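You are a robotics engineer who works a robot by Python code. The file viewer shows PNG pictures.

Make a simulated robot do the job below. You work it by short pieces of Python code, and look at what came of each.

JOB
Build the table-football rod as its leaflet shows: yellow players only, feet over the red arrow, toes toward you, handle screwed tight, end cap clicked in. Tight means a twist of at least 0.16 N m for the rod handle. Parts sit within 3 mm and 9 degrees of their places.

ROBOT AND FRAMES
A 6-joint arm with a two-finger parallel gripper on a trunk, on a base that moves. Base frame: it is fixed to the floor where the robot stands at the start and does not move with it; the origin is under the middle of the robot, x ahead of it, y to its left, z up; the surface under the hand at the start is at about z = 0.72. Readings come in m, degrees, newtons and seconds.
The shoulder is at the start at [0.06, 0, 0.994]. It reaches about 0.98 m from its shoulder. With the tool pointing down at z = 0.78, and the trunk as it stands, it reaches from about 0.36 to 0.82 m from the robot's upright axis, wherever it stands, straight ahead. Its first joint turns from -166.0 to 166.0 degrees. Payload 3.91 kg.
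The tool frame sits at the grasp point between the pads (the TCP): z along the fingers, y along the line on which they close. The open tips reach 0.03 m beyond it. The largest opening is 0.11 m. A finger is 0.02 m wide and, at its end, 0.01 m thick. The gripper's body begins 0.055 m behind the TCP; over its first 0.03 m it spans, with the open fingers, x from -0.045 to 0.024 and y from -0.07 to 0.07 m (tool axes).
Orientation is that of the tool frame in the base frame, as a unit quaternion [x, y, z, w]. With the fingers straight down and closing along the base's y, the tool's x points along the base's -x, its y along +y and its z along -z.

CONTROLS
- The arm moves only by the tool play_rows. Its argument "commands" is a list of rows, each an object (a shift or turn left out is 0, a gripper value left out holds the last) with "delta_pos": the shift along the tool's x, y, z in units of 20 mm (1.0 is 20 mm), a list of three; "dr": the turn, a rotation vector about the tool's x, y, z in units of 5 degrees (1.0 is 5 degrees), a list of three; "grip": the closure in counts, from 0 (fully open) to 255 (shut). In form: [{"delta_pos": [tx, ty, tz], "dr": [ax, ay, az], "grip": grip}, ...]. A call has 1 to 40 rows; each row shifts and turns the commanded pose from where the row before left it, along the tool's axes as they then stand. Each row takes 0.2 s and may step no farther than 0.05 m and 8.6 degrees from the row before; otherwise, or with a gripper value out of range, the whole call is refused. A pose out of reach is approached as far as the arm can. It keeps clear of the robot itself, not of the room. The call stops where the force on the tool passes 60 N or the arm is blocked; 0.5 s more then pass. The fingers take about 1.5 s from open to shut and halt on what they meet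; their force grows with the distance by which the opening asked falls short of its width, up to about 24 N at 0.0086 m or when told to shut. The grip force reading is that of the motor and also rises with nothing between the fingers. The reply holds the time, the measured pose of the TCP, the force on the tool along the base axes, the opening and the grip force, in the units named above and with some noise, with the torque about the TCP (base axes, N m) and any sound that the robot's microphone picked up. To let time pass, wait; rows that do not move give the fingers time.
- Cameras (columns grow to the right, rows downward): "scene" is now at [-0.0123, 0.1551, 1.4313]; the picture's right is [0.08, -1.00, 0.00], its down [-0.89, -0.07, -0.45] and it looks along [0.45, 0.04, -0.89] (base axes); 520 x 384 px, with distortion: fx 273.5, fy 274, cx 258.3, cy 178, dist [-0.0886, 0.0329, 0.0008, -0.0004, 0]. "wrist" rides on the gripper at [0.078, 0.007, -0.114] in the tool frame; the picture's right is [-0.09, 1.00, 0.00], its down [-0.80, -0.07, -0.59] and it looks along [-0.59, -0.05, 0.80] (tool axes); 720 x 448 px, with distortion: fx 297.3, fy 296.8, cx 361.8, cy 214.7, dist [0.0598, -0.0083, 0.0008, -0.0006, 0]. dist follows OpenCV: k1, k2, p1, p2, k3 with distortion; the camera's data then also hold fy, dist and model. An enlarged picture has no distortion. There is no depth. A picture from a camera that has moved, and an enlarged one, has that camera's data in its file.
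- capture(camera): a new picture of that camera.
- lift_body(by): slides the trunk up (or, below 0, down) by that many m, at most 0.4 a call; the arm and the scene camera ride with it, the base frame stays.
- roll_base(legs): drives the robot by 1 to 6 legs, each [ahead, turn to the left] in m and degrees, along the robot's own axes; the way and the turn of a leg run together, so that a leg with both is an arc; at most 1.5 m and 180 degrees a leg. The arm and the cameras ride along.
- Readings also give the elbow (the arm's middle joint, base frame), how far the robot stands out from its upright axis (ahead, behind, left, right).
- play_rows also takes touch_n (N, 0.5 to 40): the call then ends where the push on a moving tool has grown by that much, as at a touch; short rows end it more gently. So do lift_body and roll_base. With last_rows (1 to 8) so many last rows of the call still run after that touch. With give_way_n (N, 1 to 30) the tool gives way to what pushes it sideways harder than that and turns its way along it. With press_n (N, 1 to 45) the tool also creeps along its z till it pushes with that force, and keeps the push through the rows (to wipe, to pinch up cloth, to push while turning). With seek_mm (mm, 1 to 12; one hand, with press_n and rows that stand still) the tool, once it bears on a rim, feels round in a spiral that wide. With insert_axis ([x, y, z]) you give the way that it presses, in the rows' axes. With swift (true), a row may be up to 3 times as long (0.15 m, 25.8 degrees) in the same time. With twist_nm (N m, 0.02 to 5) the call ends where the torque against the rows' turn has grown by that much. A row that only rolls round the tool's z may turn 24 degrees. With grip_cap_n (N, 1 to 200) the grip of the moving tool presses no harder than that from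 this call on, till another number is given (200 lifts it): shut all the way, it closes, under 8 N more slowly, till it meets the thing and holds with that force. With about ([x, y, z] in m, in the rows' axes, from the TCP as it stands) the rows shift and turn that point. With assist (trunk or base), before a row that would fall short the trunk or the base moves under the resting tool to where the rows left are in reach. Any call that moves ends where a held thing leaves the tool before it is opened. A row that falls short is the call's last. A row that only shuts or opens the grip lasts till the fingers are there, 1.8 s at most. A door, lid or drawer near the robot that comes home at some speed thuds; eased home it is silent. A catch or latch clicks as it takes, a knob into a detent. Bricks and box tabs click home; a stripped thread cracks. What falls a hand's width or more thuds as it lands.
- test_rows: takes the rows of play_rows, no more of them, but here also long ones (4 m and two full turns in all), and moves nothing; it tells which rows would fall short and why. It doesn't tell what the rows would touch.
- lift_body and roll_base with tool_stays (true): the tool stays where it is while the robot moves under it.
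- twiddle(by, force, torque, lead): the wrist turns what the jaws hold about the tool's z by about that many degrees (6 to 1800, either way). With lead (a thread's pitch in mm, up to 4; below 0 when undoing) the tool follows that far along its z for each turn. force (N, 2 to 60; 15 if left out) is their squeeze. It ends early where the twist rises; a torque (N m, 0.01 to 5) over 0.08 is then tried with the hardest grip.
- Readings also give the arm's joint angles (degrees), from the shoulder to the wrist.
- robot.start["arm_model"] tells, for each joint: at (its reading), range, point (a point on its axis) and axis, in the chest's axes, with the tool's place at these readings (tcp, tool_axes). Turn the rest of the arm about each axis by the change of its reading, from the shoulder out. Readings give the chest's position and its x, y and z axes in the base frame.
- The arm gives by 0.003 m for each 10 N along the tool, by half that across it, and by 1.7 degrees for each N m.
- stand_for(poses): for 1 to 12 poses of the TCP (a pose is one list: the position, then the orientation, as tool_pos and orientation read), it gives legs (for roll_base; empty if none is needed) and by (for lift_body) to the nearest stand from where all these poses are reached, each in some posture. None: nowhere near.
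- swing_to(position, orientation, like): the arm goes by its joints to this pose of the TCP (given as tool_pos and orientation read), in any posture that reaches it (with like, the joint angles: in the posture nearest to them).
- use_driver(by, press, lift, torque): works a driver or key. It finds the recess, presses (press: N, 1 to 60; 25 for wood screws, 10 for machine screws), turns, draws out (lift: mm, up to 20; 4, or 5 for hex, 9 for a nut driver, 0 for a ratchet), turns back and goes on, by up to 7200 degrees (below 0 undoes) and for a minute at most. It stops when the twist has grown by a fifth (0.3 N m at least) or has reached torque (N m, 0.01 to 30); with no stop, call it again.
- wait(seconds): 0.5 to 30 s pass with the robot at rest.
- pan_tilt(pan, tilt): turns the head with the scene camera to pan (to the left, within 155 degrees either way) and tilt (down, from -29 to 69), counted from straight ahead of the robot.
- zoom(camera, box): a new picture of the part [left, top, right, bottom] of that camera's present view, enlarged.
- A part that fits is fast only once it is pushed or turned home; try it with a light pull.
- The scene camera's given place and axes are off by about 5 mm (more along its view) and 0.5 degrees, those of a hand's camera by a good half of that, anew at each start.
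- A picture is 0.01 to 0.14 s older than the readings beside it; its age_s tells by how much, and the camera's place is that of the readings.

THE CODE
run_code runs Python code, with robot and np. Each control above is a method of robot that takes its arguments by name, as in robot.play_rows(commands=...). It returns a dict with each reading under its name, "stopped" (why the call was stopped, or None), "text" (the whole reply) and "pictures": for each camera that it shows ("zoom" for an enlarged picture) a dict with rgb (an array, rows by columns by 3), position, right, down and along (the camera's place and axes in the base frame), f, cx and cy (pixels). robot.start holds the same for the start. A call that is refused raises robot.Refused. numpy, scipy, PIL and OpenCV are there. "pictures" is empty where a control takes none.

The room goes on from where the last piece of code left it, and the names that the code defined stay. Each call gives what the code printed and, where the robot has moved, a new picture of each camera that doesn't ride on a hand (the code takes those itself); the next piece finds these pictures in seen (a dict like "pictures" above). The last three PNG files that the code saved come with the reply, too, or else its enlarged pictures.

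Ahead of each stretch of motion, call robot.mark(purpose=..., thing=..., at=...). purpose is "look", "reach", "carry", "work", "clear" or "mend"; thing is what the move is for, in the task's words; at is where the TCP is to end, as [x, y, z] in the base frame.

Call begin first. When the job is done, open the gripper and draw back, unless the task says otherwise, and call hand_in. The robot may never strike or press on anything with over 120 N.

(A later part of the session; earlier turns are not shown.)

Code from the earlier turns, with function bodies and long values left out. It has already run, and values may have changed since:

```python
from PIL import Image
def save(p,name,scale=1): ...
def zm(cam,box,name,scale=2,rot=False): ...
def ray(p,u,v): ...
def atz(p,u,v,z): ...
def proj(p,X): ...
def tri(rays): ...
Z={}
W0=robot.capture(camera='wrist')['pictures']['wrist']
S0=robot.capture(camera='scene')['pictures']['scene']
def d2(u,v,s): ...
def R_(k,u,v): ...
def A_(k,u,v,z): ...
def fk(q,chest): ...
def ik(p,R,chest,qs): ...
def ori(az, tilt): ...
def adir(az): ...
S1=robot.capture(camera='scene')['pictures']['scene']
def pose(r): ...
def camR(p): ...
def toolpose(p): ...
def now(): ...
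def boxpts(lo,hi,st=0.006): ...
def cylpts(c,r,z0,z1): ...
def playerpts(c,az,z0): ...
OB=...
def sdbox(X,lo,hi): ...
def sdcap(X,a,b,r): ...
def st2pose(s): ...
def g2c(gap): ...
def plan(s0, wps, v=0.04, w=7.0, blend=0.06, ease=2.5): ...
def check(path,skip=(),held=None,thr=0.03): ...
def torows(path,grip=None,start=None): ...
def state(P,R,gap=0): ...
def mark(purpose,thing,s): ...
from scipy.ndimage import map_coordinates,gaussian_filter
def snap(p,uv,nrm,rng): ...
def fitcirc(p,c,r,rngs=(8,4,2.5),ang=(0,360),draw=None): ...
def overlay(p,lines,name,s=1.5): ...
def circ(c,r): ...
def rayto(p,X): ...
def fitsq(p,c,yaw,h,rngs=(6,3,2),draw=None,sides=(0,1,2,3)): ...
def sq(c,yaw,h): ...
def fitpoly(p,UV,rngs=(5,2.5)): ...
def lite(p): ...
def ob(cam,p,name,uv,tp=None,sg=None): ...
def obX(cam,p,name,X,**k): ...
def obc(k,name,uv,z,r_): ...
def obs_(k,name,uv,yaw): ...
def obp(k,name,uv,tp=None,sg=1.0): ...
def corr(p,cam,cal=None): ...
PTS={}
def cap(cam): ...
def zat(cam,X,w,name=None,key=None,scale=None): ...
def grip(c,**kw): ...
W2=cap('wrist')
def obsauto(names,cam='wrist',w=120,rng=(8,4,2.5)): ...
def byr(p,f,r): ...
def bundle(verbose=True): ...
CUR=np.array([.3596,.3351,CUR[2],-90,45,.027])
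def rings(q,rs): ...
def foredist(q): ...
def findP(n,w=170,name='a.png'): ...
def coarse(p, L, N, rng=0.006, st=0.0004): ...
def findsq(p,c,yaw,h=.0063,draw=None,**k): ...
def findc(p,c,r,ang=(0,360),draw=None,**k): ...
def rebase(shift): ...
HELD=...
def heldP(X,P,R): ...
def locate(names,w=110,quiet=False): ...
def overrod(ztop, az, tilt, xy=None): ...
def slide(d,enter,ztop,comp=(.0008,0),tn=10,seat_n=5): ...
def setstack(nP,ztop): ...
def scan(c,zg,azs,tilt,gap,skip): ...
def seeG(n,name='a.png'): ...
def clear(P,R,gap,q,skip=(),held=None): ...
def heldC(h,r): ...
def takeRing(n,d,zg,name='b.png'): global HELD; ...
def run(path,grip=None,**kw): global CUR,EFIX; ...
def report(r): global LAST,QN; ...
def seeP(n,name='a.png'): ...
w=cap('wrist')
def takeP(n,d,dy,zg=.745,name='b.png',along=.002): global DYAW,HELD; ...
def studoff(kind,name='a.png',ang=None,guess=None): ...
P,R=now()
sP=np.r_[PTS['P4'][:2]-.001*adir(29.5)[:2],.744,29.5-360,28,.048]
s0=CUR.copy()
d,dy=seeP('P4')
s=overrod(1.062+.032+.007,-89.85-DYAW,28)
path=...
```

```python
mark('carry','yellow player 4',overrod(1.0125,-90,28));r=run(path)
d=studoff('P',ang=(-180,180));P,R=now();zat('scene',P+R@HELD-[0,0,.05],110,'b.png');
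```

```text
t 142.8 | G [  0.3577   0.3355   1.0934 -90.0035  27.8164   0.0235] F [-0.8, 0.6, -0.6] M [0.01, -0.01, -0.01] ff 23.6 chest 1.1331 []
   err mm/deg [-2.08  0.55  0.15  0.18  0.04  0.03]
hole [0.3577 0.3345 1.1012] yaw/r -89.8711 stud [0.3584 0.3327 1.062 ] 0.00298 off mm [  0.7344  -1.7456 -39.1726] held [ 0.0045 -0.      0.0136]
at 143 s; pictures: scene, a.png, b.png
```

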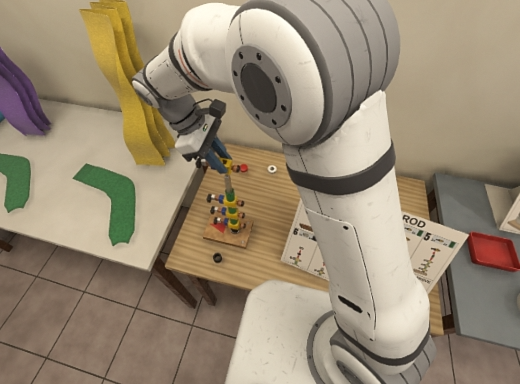

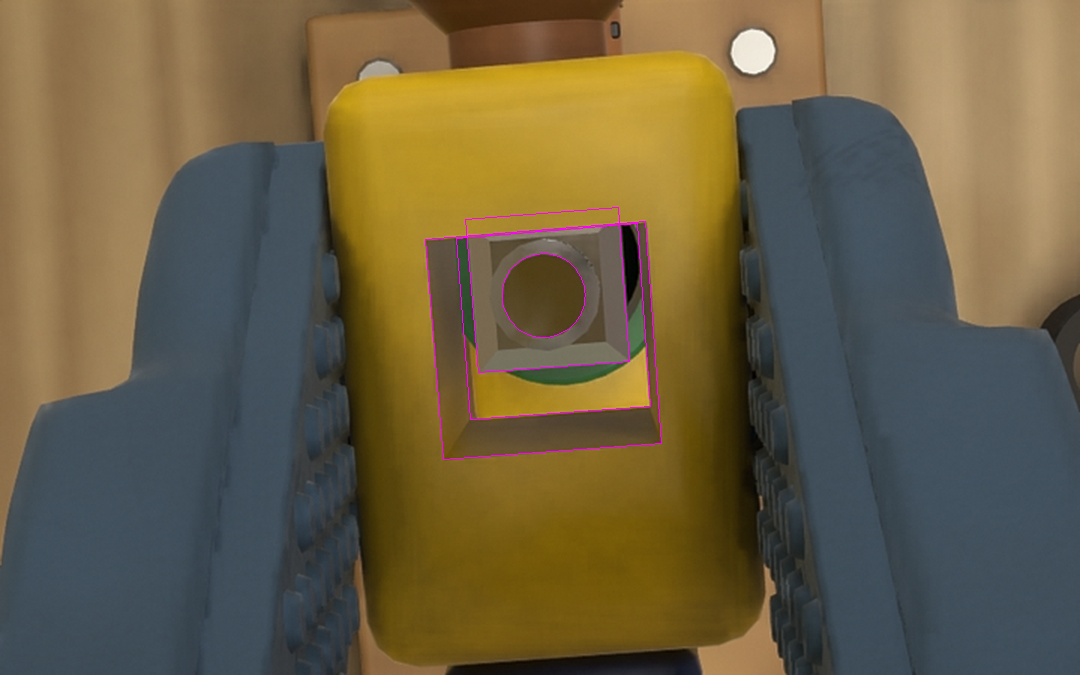

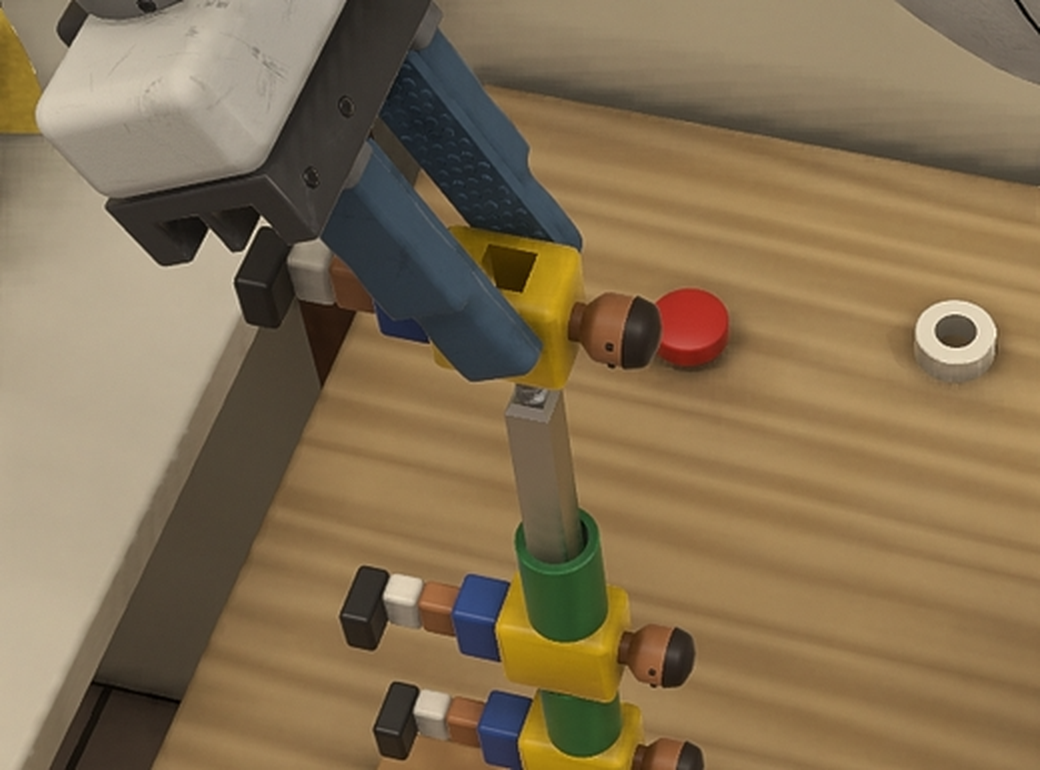

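```python
ok=slide([.0004,-.0014],.038,1.0125,comp=(0,0),tn=12)
P,R=now();zat('scene',P+R@HELD,90,'b.png')
setstack(4,1.013)
PTS['B1'][:2]=.2562,.3632;OB['B1']=cylpts(PTS['B1'],.014,.72,.741)
sB=np.r_[PTS['B1'][:2],.738,-90,28,.05]
s0=CUR.copy();s0[5]=.05
path=plan(s0,[[.358,.375,1.06,-90,28,.05],[.275,.385,1.06,-90,28,.05],sB+[-.003,0,.20,0,0,0],sB+[0,0,.035,0,0,0]],v=.038,blend=[.025,.04,.06])
check(np.vstack([path,sB]),thr=.05)
print(robot.test_rows(commands=torows(np.vstack([path,sB]),None,st2pose(CUR)))['text'])
```

```text
t 145.1 | G [  0.3586   0.3342   1.0542 -90.0521  27.8492   0.0235] F [2.8, 0.7, -0.4] M [0.03, -0.07, 0.07] ff 23.8 chest 1.1331 []
   err mm/deg [-1.6   0.65 -1.05  0.15 -0.02 -0.02]
t 146.5 | G [  0.3584   0.335    1.0118 -90.0017  27.9115   0.0235] F [3.1, 0.3, 0.8] M [-0.04, -0.02, 0.02] ff 23.7 chest 1.1331 []
   err mm/deg [-1.78  1.49  0.06  0.09 -0.18  0.03]
t 148.0 | G [  0.3578   0.3338   1.0047 -90.0535  27.9246   0.0235] F [1.1, 0.1, 1.6] M [-0.01, -0.02, 0.02] ff 23.7 chest 1.133 ["stopped in row 5: the force on the tool changed by as much as was asked; the commanded pose now lies on the row's line, as far along as the tool got"]
top of part [0.3579 0.3328 1.0124] expected 1.0125
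14 rows; q range [-68.  30.  96. -16.  43. -25.] [-56.  63. 109. -11.  77.  -9.] max step [3.6 4.8 3.6 1.6 5.1 3.2]
    rod (0.019, 'fing', [0.36, 0.341, 1.015])
    rod/arm (0.034, 'body', [0.36, 0.341, 1.015])
    block (0.014, 'fing', [0.256, 0.363, 0.738])
    B1 (0.011, 'fing', [0.256, 0.363, 0.738])
    stack (0.01, 'fing', [0.36, 0.341, 1.015])
    stack/arm (0.03, 'body2', [0.256, 0.363, 0.738])
every row is in reach
at 148 s; pictures: scene, b.png
```

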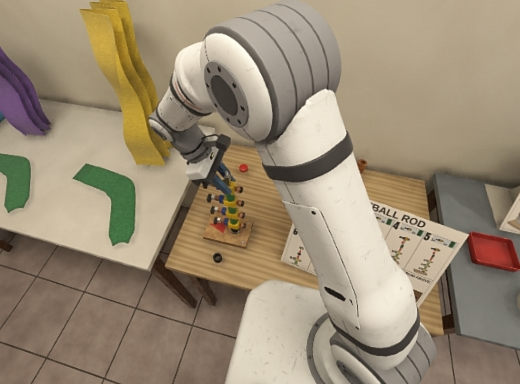

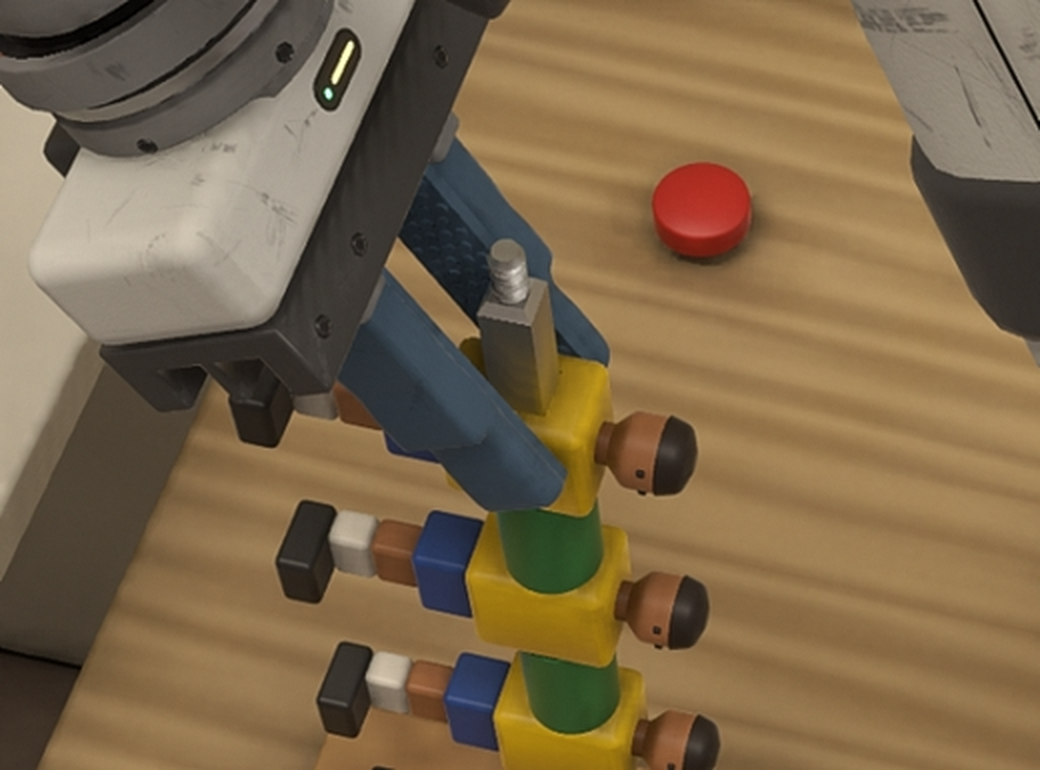

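```python
mark('clear','yellow player 4',path[3]);grip(g2c(.05))
mark('reach','black bumper 2',sB);r=run(path)
d=seeG('B1');save(cap('wrist'),'b.png',1.5)
```

```text
t 148.8 | G [  0.3597   0.333    1.0042 -90.1064  27.9596   0.0503] F [-0.4, -0.5, -0.6] M [0.0, 0.0, 0.0] ff 0.1 chest 1.1331 ['mean force: [-0.31, 0.54, 0.42]']
t 151.8 | G [  0.256    0.366    0.7738 -90.1058  28.143    0.0503] F [0.0, 0.4, -0.3] M [0.01, -0.01, -0.02] ff 0.2 chest 1.1331 []
   err mm/deg [-0.23  2.8   0.75 -0.14  0.08 -0.11]
B1 (array([0.256 , 0.3632, 0.741 ]), np.float64(0.00886609507960582), 1.3155287322437481e-06) [0.256  0.3633 0.7403] from G mm [ -0.0106  -2.7646 -32.7605]
at 152 s; pictures: scene, a.png, b.png
```

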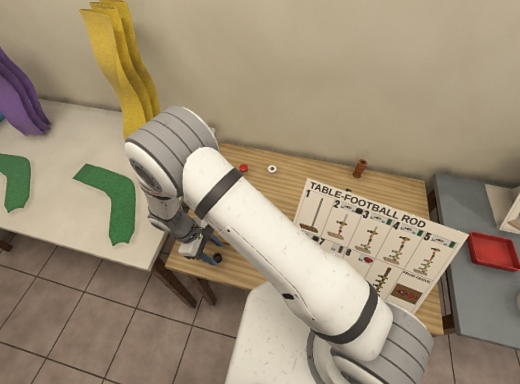

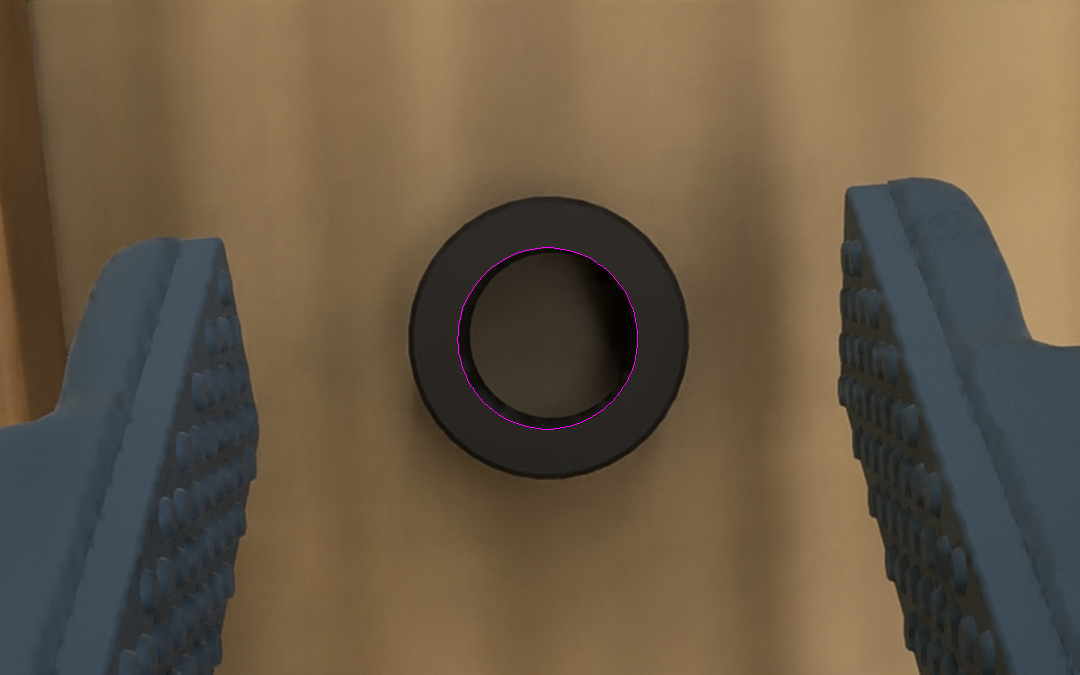

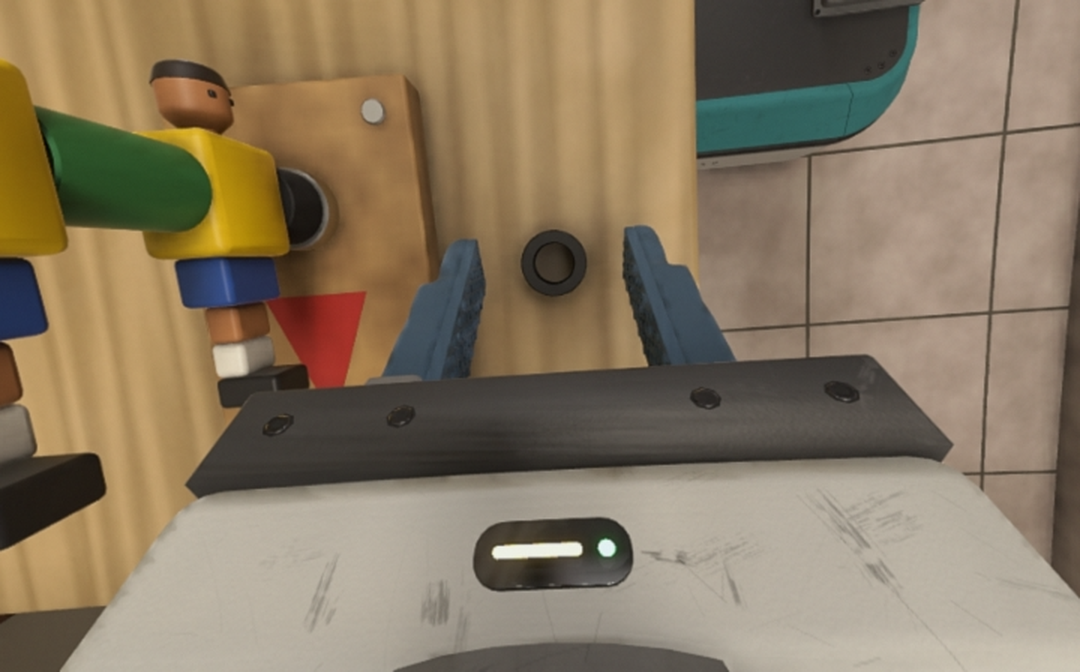

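```python
r=takeRing('B1',d,.738)
assert .025<r['finger_gap']<.029
s=overrod(1.062+.02+.008,-90,28);s2=overrod(1.062+.02-.008,-90,28);s3=overrod(1.0325,-90,28)
path=plan(CUR,[[.254,.358,.95,-90,28,.027],[.275,.35,1.115,-90,28,.027],s+[0,0,.03,0,0,0],s],blend=[.05,.05,.02])
path=np.vstack([path,plan(s,[s2],v=.006,ease=1)])
check(np.vstack([path[:-3],plan(s2,[s3])]));check(path[:-3],held=heldC(.02,.014))
```

```text
t 153.1 | G [  0.2564   0.3606   0.7354 -90.0191  28.0389   0.0503] F [1.1, 0.0, -0.6] M [0.01, 0.01, 0.01] ff 0.1 chest 1.1331 []
   err mm/deg [ 0.25  0.16 -2.63 -0.04  0.05 -0.02]
t 154.0 | G [  0.2564   0.3607   0.735  -90.0191  28.0389   0.0265] F [-0.4, -0.8, 0.3] M [0.03, 0.01, 0.0] ff 24.4 chest 1.1331 ['mean force: [0.25, -0.23, -0.13]']
(array([0.2565, 0.3623, 0.741 ]), np.float64(0.008758718813795061), 1.998185485452969e-06) [ 0.0002 -0.0001  0.016 ]
18 rows; q range [-67.  22.  99. -16.  43. -28.] [-56.  61. 110. -12.  81.  -9.] max step [4.1 5.1 2.9 1.7 4.9 3.6]
    rod (0.007, 'fing', [0.36, 0.332, 1.06])
    stack (0.001, 'fing', [0.36, 0.332, 1.029])
15 rows; q range [-67.  22.  99. -16.  43. -28.] [-56.  61. 110. -12.  81.  -9.] max step [4.1 5.1 2.9 1.7 4.9 3.6]
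    rod (0.005, 'held', [0.36, 0.332, 1.083])
at 154 s; pictures: scene, b.png
```

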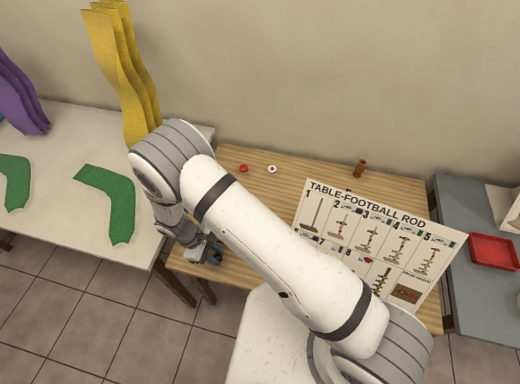

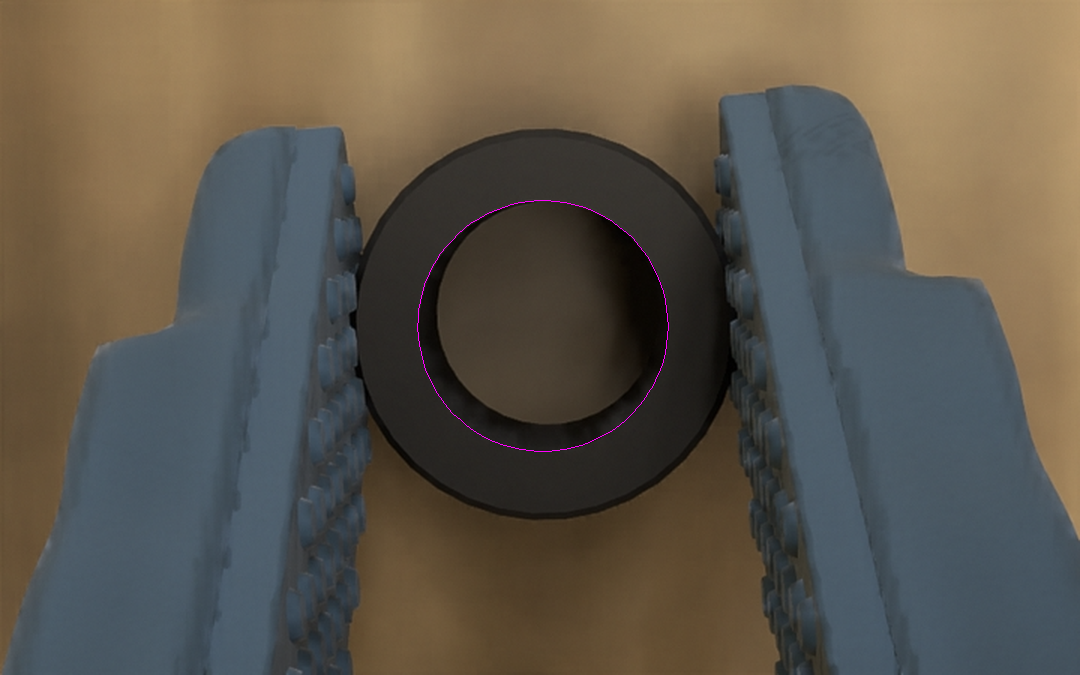

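```python
mark('carry','black bumper 2',s3);r=run(path)
d=studoff(.02,ang=(-180,180))
```

```text
t 158.0 | G [  0.3572   0.3324   1.0698 -90.1476  28.0062   0.0265] F [0.1, 0.2, -0.2] M [-0.02, 0.02, -0.02] ff 24.2 chest 1.1331 []
   err mm/deg [-2.49  0.1  -0.63 -0.01  0.06 -0.15]
hole [0.3573 0.3341 1.0734] yaw/r 0.0089 stud [0.3585 0.3333 1.062 ] 0.00301 off mm [  1.1652  -0.8031 -11.3561] held [ 0.0001 -0.0001  0.016 ]
at 158 s; pictures: scene, a.png
```

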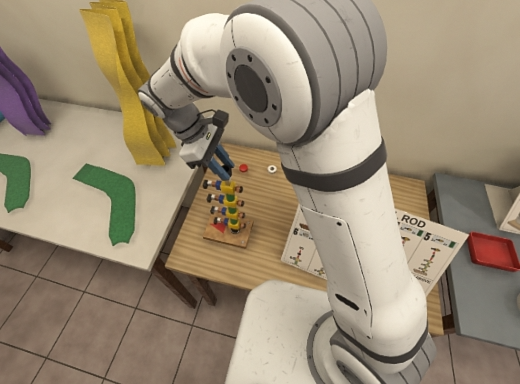

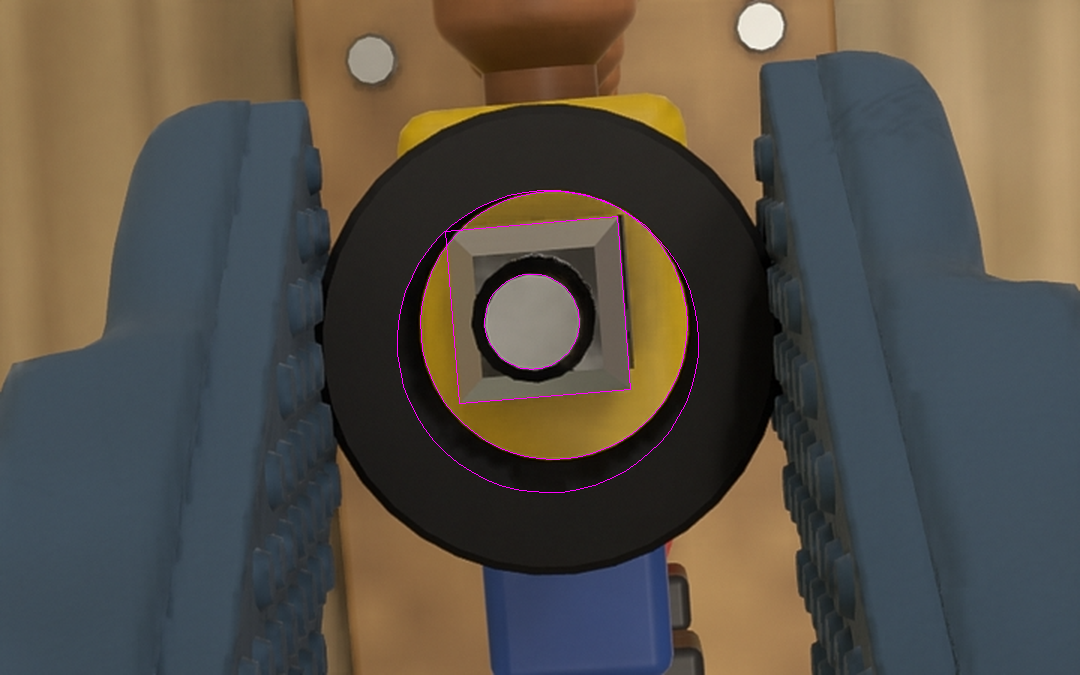

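```python
ok=slide([.0011,-.0007],.034,1.0325,comp=(0,0),tn=12)
P,R=now();zat('scene',P+R@HELD,80,'b.png')
setstack(4,1.033)
PTS['washer'][:2]=.6487,.2703;OB['washer']=cylpts(PTS['washer'],.017,.72,.735)
sW=np.r_[PTS['washer'][:2],.737,-100,18,.056]
s0=CUR.copy();s0[5]=.056
path=plan(s0,[[.366,.352,1.10,-91,27,.056],[.47,.335,1.09,-95,23,.056],sW+[-.02,0.005,.13,0,0,0],sW+[0,0,.03,0,0,0]],v=.038,blend=[.025,.06,.06])
check(np.vstack([path,sW]),thr=.06)
```

```text
t 159.9 | G [  0.3603   0.3311   1.0372 -90.0538  28.1205   0.0265] F [-0.4, -0.2, -0.7] M [-0.01, 0.0, -0.04] ff 24.1 chest 1.1331 []
   err mm/deg [-0.53 -0.5   0.77 -0.12  0.04 -0.05]
t 161.5 | G [  0.3601   0.3313   1.0279 -90.0411  27.9852   0.0265] F [-0.5, -0.3, 1.2] M [-0.01, 0.03, 0.0] ff 23.9 chest 1.133 ["stopped in row 5: the force on the tool changed by as much as was asked; the commanded pose now lies on the row's line, as far along as the tool got"]
top of part [0.3601 0.3331 1.0315] expected 1.0325
18 rows; q range [-56.  28.  57. -16.  58. -41.] [-29.  78. 102. -15.  80. -26.] max step [3.7 4.5 4.2 0.7 4.1 2.4]
    rod (0.018, 'fing', [0.364, 0.342, 1.066])
    rod/arm (0.053, 'body', [0.362, 0.335, 1.04])
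    wall (0.055, 'body2', [0.649, 0.27, 0.737])
    washer (0.011, 'fing', [0.649, 0.27, 0.737])
    cap (0.057, 'body', [0.649, 0.27, 0.737])
    stack (0.013, 'fing', [0.362, 0.335, 1.04])
at 162 s; pictures: scene, b.png
```

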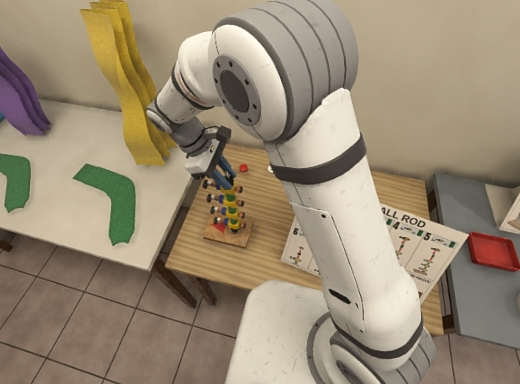

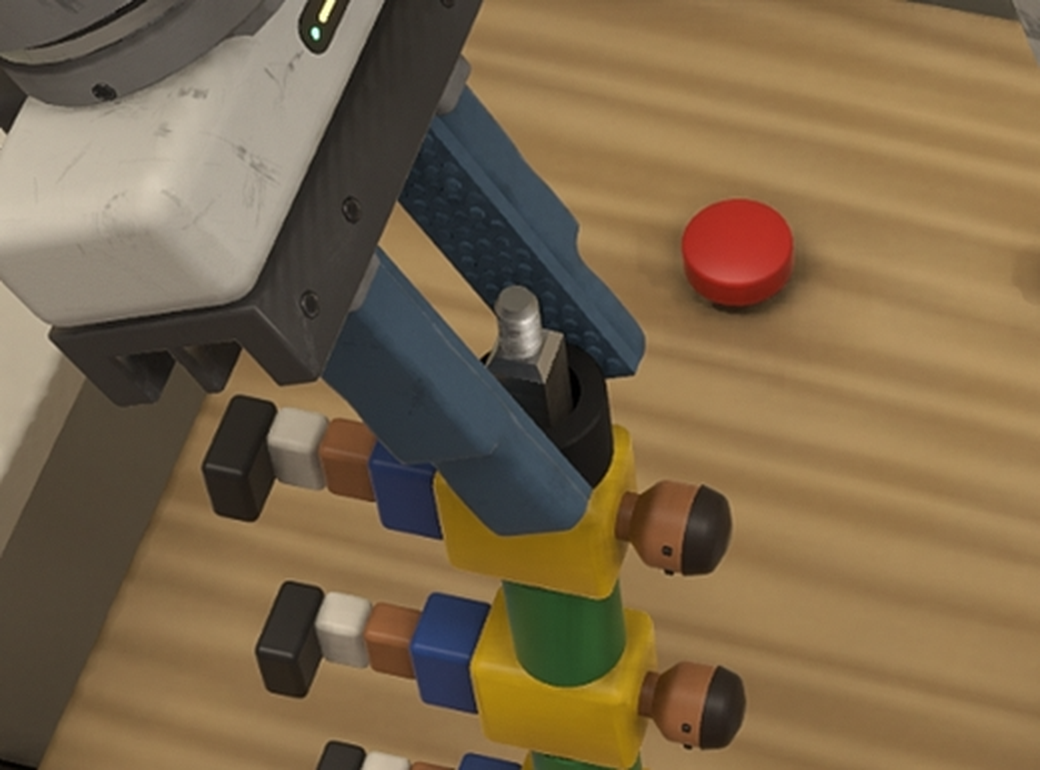

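```python
mark('clear','black bumper 2',path[3]);grip(g2c(.056))
mark('reach','white washer',sW);r=run(path)
d=seeG('washer');save(cap('wrist'),'b.png',1.5)
z=zat('wrist',PTS['washer'],170);f=findc(z,PTS['washer'],.0089);c=byr(z,f,.0089);print('outer',fitcirc(z,c-[0,0,.0005],.017,rngs=(5,3)));g=fitcirc(z,c-[0,0,.014],.0089,rngs=(5,3),ang=(20,150));print('bottom',g,byr(z,g,.0089))
zat('scene',PTS['top']-[0,0,.03],70,'c.png');
```

```text
t 162.3 | G [  0.3602   0.3316   1.0277 -90.0433  28.0102   0.0568] F [-0.6, -0.2, 0.1] M [0.01, -0.02, -0.04] ff 0.1 chest 1.1331 ['mean force: [0.01, -0.15, 0.06]']
t 166.3 | G [  0.6479   0.2704   0.7679 -99.8801  18.2505   0.0568] F [0.1, 0.7, -0.3] M [0.02, 0.0, 0.02] ff 0.0 chest 1.1331 []
   err mm/deg [-0.75  0.13  0.95 -0.28 -0.13  0.12]
washer (array([0.6486, 0.271 , 0.7348]), np.float64(0.008861302213605567), 4.7417462799639876e-07) [0.6487 0.2712 0.734 ] from G mm [  0.656    0.5858 -33.1111]
outer (array([0.6486, 0.2711, 0.7335]), np.float64(0.01695094743187435), 2.1461811129896285e-05)
bottom (array([0.6487, 0.2711, 0.72  ]), np.float64(0.008927877245925916), 6.645182349333117e-07) [0.6486 0.271  0.7207]
at 166 s; pictures: scene, a.png, b.png, c.png
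```

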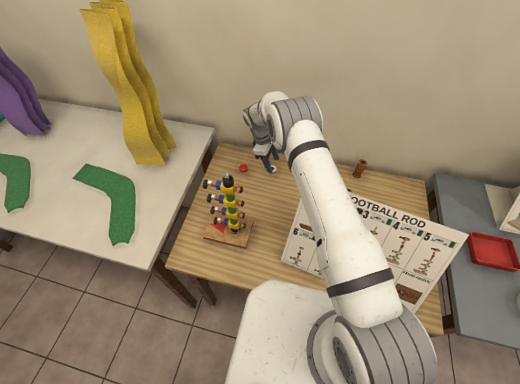

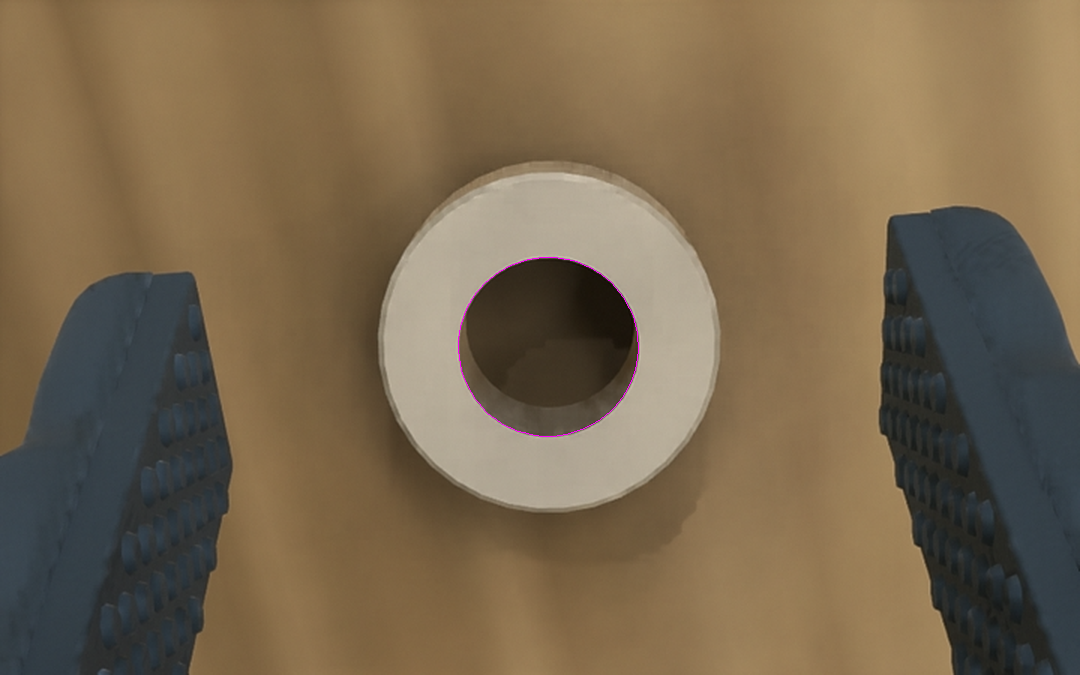

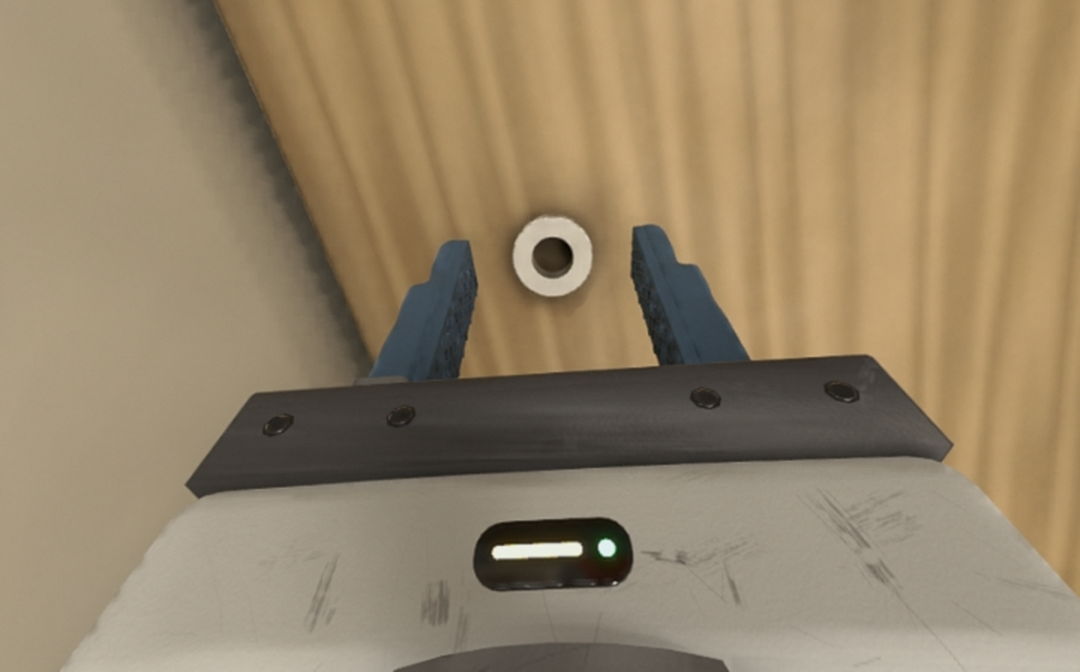

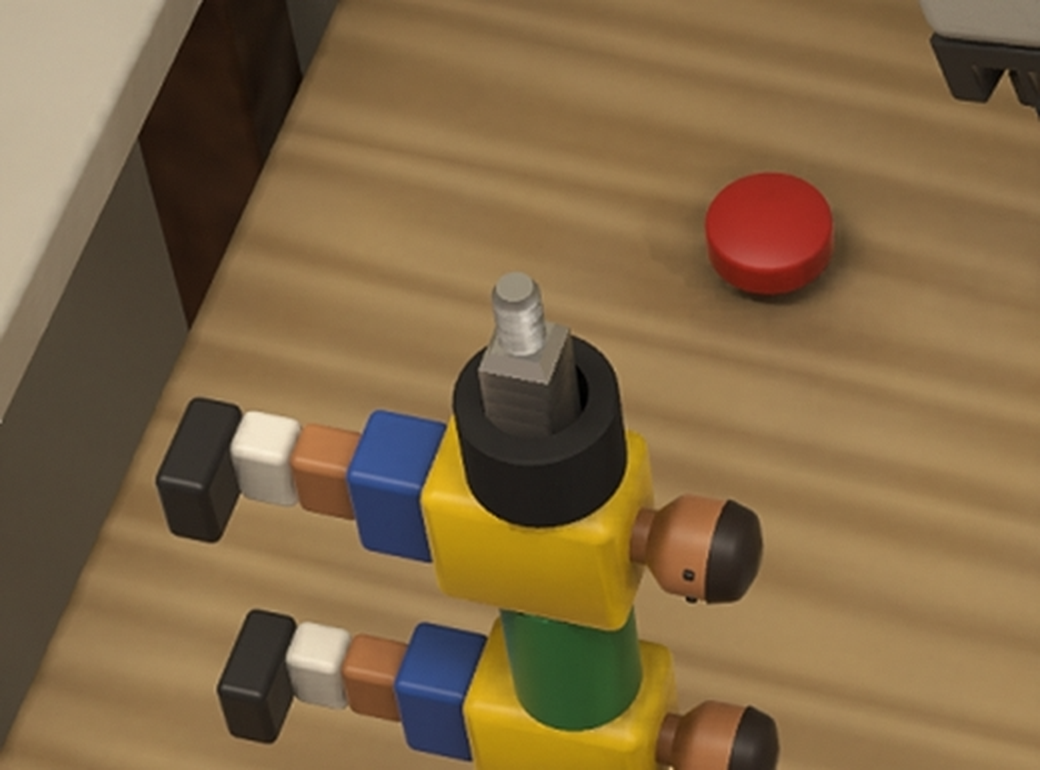

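```python
r=takeRing('washer',d+.0015*adir(-100),.7355)
assert .031<r['finger_gap']<.035
s=overrod(1.062+.014+.008,-115,18);s2=overrod(1.062+.014-.008,-115,18);s3=overrod(1.046,-115,18)
path=plan(CUR,[[.635,.273,.85,-101,18,.033],[.46,.315,1.12,-111,18,.033],s+[0,0,.03,0,0,0],s],blend=[.05,.06,.02])
path=np.vstack([path,plan(s,[s2],v=.006,ease=1)])
check(path[:-3],held=heldC(.014,.017))
```

```text
t 167.7 | G [  0.6481   0.2685   0.7369 -99.8892  18.1736   0.0568] F [0.3, 0.1, -0.1] M [0.01, 0.02, -0.01] ff 0.1 chest 1.1331 []
   err mm/deg [-1.   -0.93  1.38 -0.18 -0.03  0.11]
t 169.0 | G [  0.6477   0.2682   0.737  -99.883   18.1773   0.0322] F [-0.7, 0.1, -0.2] M [-0.01, 0.01, 0.0] ff 24.1 chest 1.1331 ['mean force: [-0.11, 0.12, -0.1]']
(array([0.648 , 0.269 , 0.7348]), np.float64(0.008897211269529526), 1.8025751667462286e-06) [-0.0015 -0.0001  0.0218]
17 rows; q range [-50.  22.  58. -16.  58. -40.] [-29.  76. 103.  -5.  78. -12.] max step [3.3 4.9 4.3 1.4 3.  4.5]
    rod (0.005, 'held', [0.359, 0.333, 1.083])
at 169 s; pictures: scene, b.png
```

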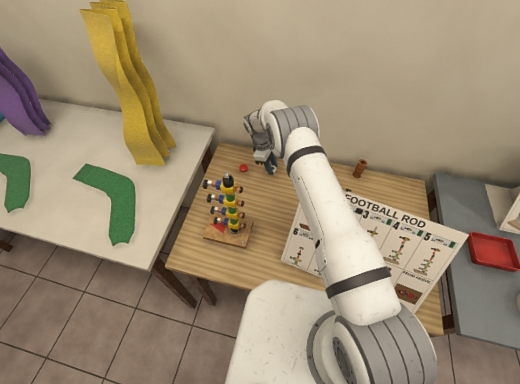

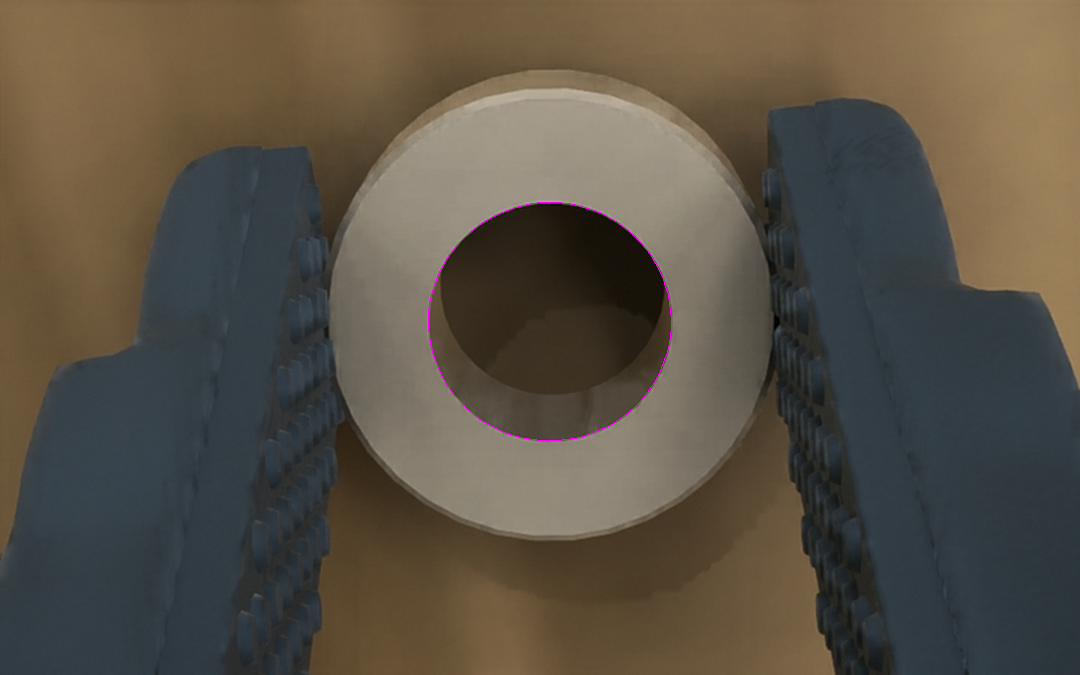

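```python
mark('carry','white washer',s3);r=run(path)
d=studoff(.014,ang=(-180,180))
```

```text
t 173.3 | G [   0.3575    0.3342    1.0694 -114.9391   18.045     0.0322] F [-0.6, 0.9, -0.1] M [0.0, 0.0, -0.04] ff 24.4 chest 1.1331 []
   err mm/deg [-1.82  0.96 -0.82 -0.1  -0.12  0.06]
hole [0.358  0.335  1.0674] yaw/r 0.0089 stud [0.3598 0.3338 1.062 ] 0.00297 off mm [ 1.8057 -1.2113 -5.3791] held [-0.0015 -0.0001  0.0216]
at 173 s; pictures: scene, a.png
```

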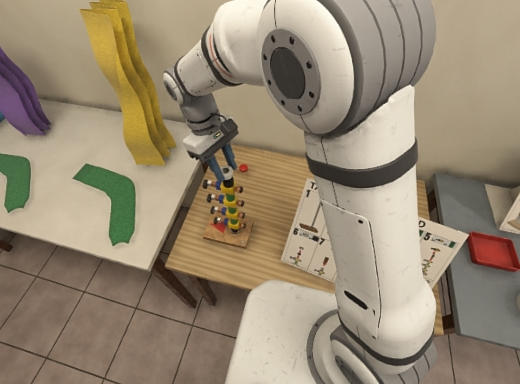

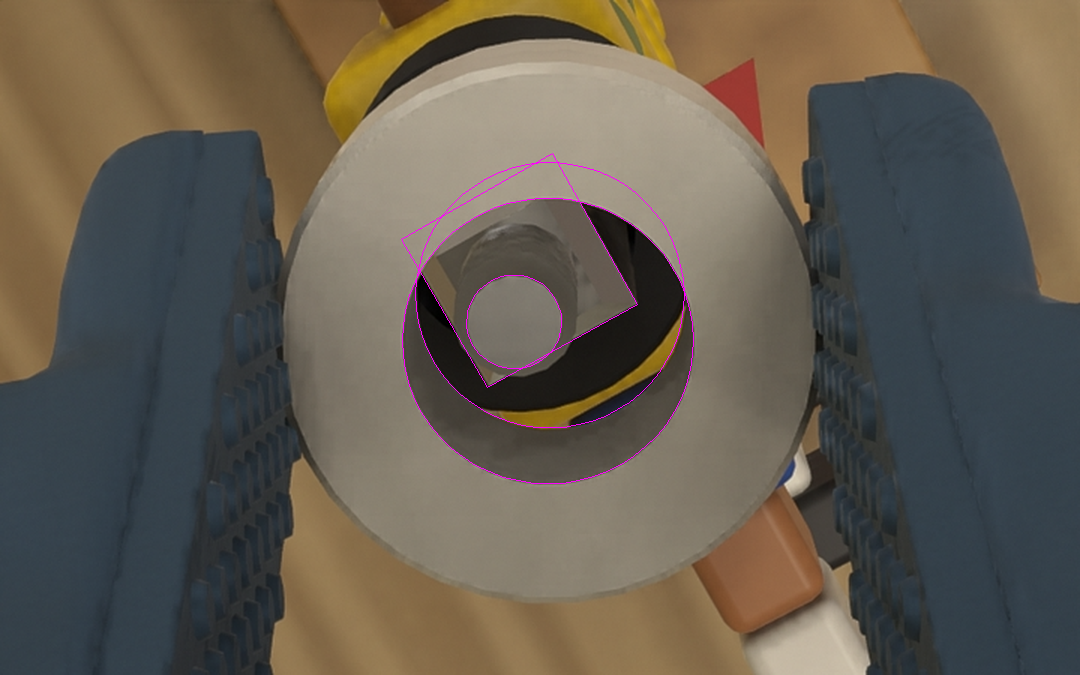

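```python
ok=slide([.0014,-.0009],.016,1.046,comp=(0,0),tn=10)
P,R=now();zat('scene',P+R@HELD,70,'b.png')
for nm,p,uv in [('W0',corr(W0,'w'),(400,206.5)),('W0',corr(W0,'w'),(627,183)),('S0',corr(S0,'s'),(411,86)),('S0',corr(S0,'s'),(175,74)),('W2',corr(W2,'w'),(163,100))]: print(nm,atz(p,*uv,.7205))
z=corr(Z['w_h'],'w');print(atz(z,*d2(400,605,1.5),.7205),atz(z,*d2(900,568,1.5),.7205))
Wn=cap('wrist');Sn=cap('scene')
def wallpatch(p,x,ys=(0.05,.45),zs=(.80,.98)):
    Y,Zz=np.meshgrid(np.linspace(*ys,200),np.linspace(*zs,90));X=np.stack([np.full(Y.size,x),Y.ravel(),Zz.ravel()],1);uv=proj(p,X)
    g=p['rgb'].astype(float).mean(-1);v=map_coordinates(g,[uv[:,1],uv[:,0]],order=1,cval=np.nan).reshape(Y.shape)
    v=np.log(v);return gaussian_filter(v,2.5)-gaussian_filter(v,9)
A=corr(W2,'w');B=corr(S1,'s')
for x in np.arange(.74,.85,.01):
    a=wallpatch(A,x)[12:-12,12:-12];b=wallpatch(B,x)[12:-12,12:-12];m=np.isfinite(a*b);print(round(x,3),m.mean().round(2),np.corrcoef(a[m],b[m])[0,1].round(3))
im=np.vstack([wallpatch(A,.78),wallpatch(B,.78)]);Image.fromarray(np.clip(128+np.nan_to_num(im)*12000,0,255).astype(np.uint8)).resize((800,720)).save('c.png')
```

```text
t 174.7 | G [   0.3585    0.3347    1.0538 -115.0291   18.088     0.0322] F [-0.4, -0.5, 0.2] M [0.01, 0.02, 0.01] ff 24.4 chest 1.1331 []
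   err mm/deg [-2.22  2.32 -0.35 -0.14 -0.1  -0.03]
t 176.2 | G [   0.3583    0.3347    1.0478 -115.0316   18.0582    0.0322] F [0.3, 0.3, 1.0] M [-0.02, -0.02, -0.01] ff 23.6 chest 1.133 ["stopped in row 5: the force on the tool changed by as much as was asked; the commanded pose now lies on the row's line, as far along as the tool got"]
top of part [0.3588 0.3354 1.0456] expected 1.046
W0 [0.7611 0.0374 0.7205]
W0 [0.7414 0.5195 0.7205]
S0 [ 0.7577 -0.3463  0.7205]
S0 [0.7385 0.5177 0.7205]
W2 [0.7464 0.0483 0.7205]
[ 0.7475 -0.1399  0.7205] [0.7468 0.0756 0.7205]
0.74 0.32 0.537
0.75 0.27 0.631
0.76 0.22 0.573
0.77 0.16 0.363
0.78 0.1 0.165
0.79 0.06 0.02
0.8 0.02 -0.125
0.81 0.0 -0.538
numpy/lib/_function_base_impl.py:571: RuntimeWarning: Mean of empty slice.
  avg = a.mean(axis, **keepdims_kw)
numpy/_core/_methods.py:136: RuntimeWarning: invalid value encountered in divide
  ret = um.true_divide(
numpy/lib/_function_base_impl.py:3057: RuntimeWarning: Degrees of freedom <= 0 for slice
  c = cov(x, y, rowvar, dtype=dtype)
numpy/lib/_function_base_impl.py:2914: RuntimeWarning: divide by zero encountered in divide
  c *= np.true_divide(1, fact)
numpy/lib/_function_base_impl.py:2914: RuntimeWarning: invalid value encountered in multiply
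  c *= np.true_divide(1, fact)
0.82 0.0 nan
0.83 0.0 nan
0.84 0.0 nan
at 176 s; pictures: scene, b.png, c.png
```

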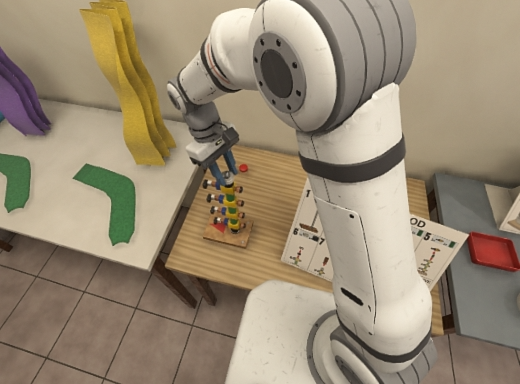

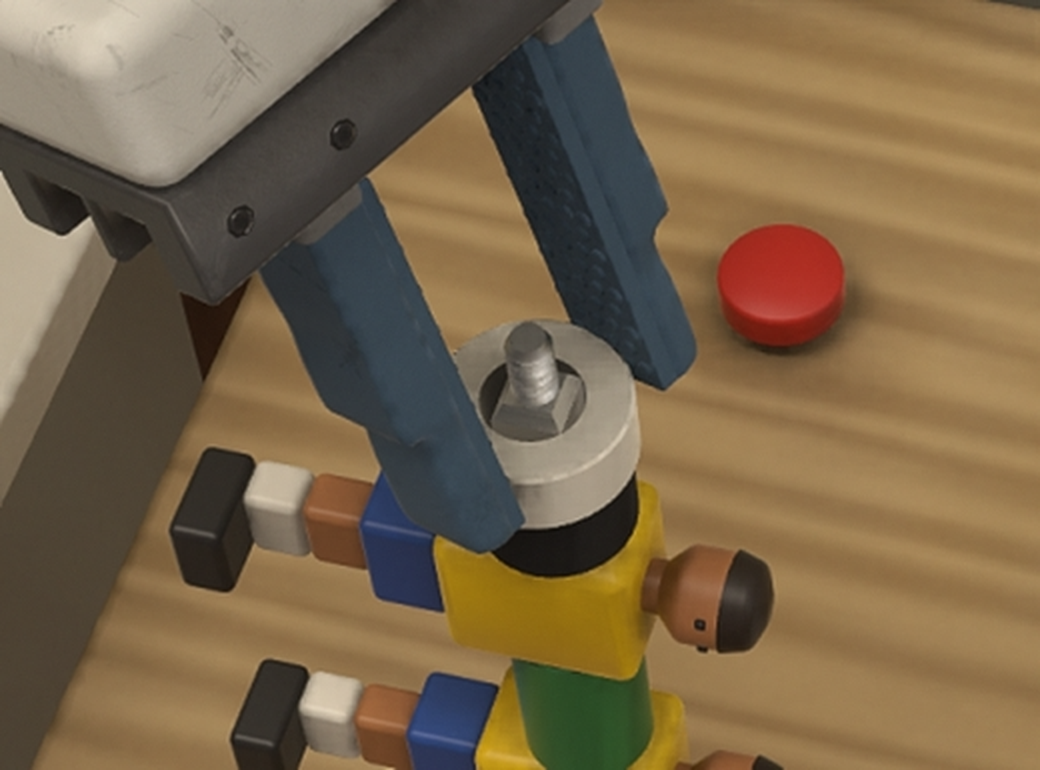

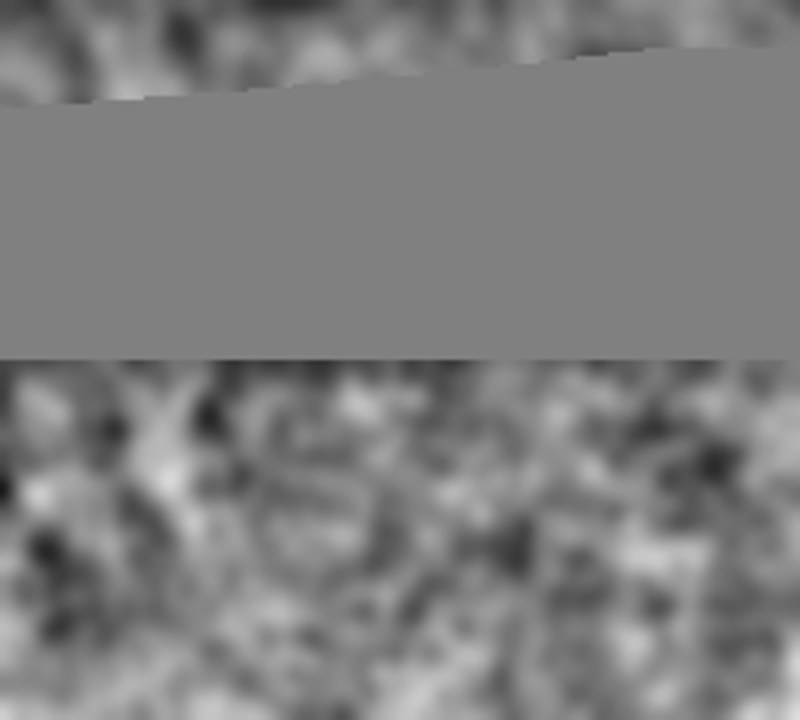

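```python
import warnings;warnings.filterwarnings('ignore')
def wallpatch(p,x,ys,zs,mask=None):
    Y,Zz=np.meshgrid(np.arange(*ys,.002),np.arange(*zs,.002));X=np.stack([np.full(Y.size,x),Y.ravel(),Zz.ravel()],1);uv=proj(p,X)
    g=p['rgb'].astype(float).mean(-1);v=map_coordinates(g,[uv[:,1],uv[:,0]],order=1,cval=np.nan).reshape(Y.shape)
    v=np.log(v);m=np.isfinite(v);v0=np.where(m,v,0)
    A=np.stack([Y*0+1,Y,Zz,Y*Y,Y*Zz,Zz*Zz],-1)
    if m.sum()<50: return v*np.nan
    v0=np.where(m,v0-A@np.linalg.lstsq(A[m],v[m],rcond=None)[0],0)
    G=lambda s:gaussian_filter(v0,s)/gaussian_filter(m*1.,s)
    return np.where(gaussian_filter(m*1.,4)>.97,G(2)-G(8),np.nan)
V=dict(W0=corr(W0,'w'),W2=corr(W2,'w'),S0=corr(S0,'s'),S1=corr(S1,'s'),Sn=Sn,Wn=Wn,w=w)
xs=np.arange(.74,.79,.003)
print(xs)
for a,b,ys,zs in [('W2','S1',(.03,.42),(.78,.92)),('w','S1',(-.02,.12),(.765,.86)),('w','W0',(.0,.12),(.765,.82)),('w','W2',(.02,.12),(.765,.86)),('Wn','S1',(.03,.35),(.78,.92)),('S0','S1',(.1,.5),(.78,.98)),('W0','S1',(0,.25),(.77,.83))]:
    out=[]
    for x in xs:
        pa=wallpatch(V[a],x,ys,zs);pb=wallpatch(V[b],x,ys,zs);m=np.isfinite(pa*pb);out.append(np.corrcoef(pa[m],pb[m])[0,1])
    print(a,b,np.round(out,2),xs[np.nanargmax(out)].round(3),m.mean().round(2))
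P,R=now();z=zat('scene',P-.12*R[:,2],150)
t=np.linspace(0,6.29,50)
overlay(z,[[P+R@np.array([r_*np.cos(a),r_*np.sin(a),zz]) for a in t] for zz,r_ in [(-.125,.04),(-.16,.04)]]+[[P+R@np.array([-.045,0,zz])] for zz in (-.07,-.085,-.1)]+[[P-.205*R[:,2]]],'a.png',2)
```

```text
[0.74  0.743 0.746 0.749 0.752 0.755 0.758 0.761 0.764 0.767 0.77  0.773 0.776 0.779 0.782 0.785 0.788]
W2 S1 [0.43 0.47 0.54 0.57 0.58 0.58 0.57 0.54 0.5  0.47 0.43 0.38 0.32 0.26 0.21 0.17 0.13] 0.755 0.87
w S1 [ 0.05  0.02  0.   -0.   -0.02 -0.05 -0.07 -0.1  -0.12 -0.14 -0.12 -0.12 -0.12 -0.11 -0.11 -0.1  -0.07] 0.74 0.56
w W0 [-0.   -0.01 -0.03 -0.05 -0.07 -0.15 -0.23 -0.28 -0.34 -0.36 -0.31 -0.27 -0.26 -0.24 -0.18 -0.15 -0.09] 0.74 1.0
w W2 [-0.04 -0.08 -0.15 -0.28 -0.42 -0.48 -0.5  -0.48 -0.44 -0.37 -0.27 -0.15 -0.05  0.06  0.13  0.12  0.09] 0.782 0.55
Wn S1 [0.19 0.3  0.5  0.57 0.58 0.57 0.56 0.54 0.54 0.52 0.48 0.45 0.43 0.41 0.38 0.39 0.38] 0.752 0.44
S0 S1 [0.52 0.53 0.54 0.56 0.56 0.56 0.56 0.55 0.54 0.54 0.53 0.53 0.53 0.53 0.52 0.5  0.5 ] 0.752 0.9
W0 S1 [-0.07 -0.09 -0.11 -0.15 -0.19 -0.23 -0.27 -0.3  -0.3  -0.28 -0.25 -0.22 -0.18 -0.15 -0.12 -0.08  0.01] 0.788 1.0
at 176 s; pictures: a.png
```

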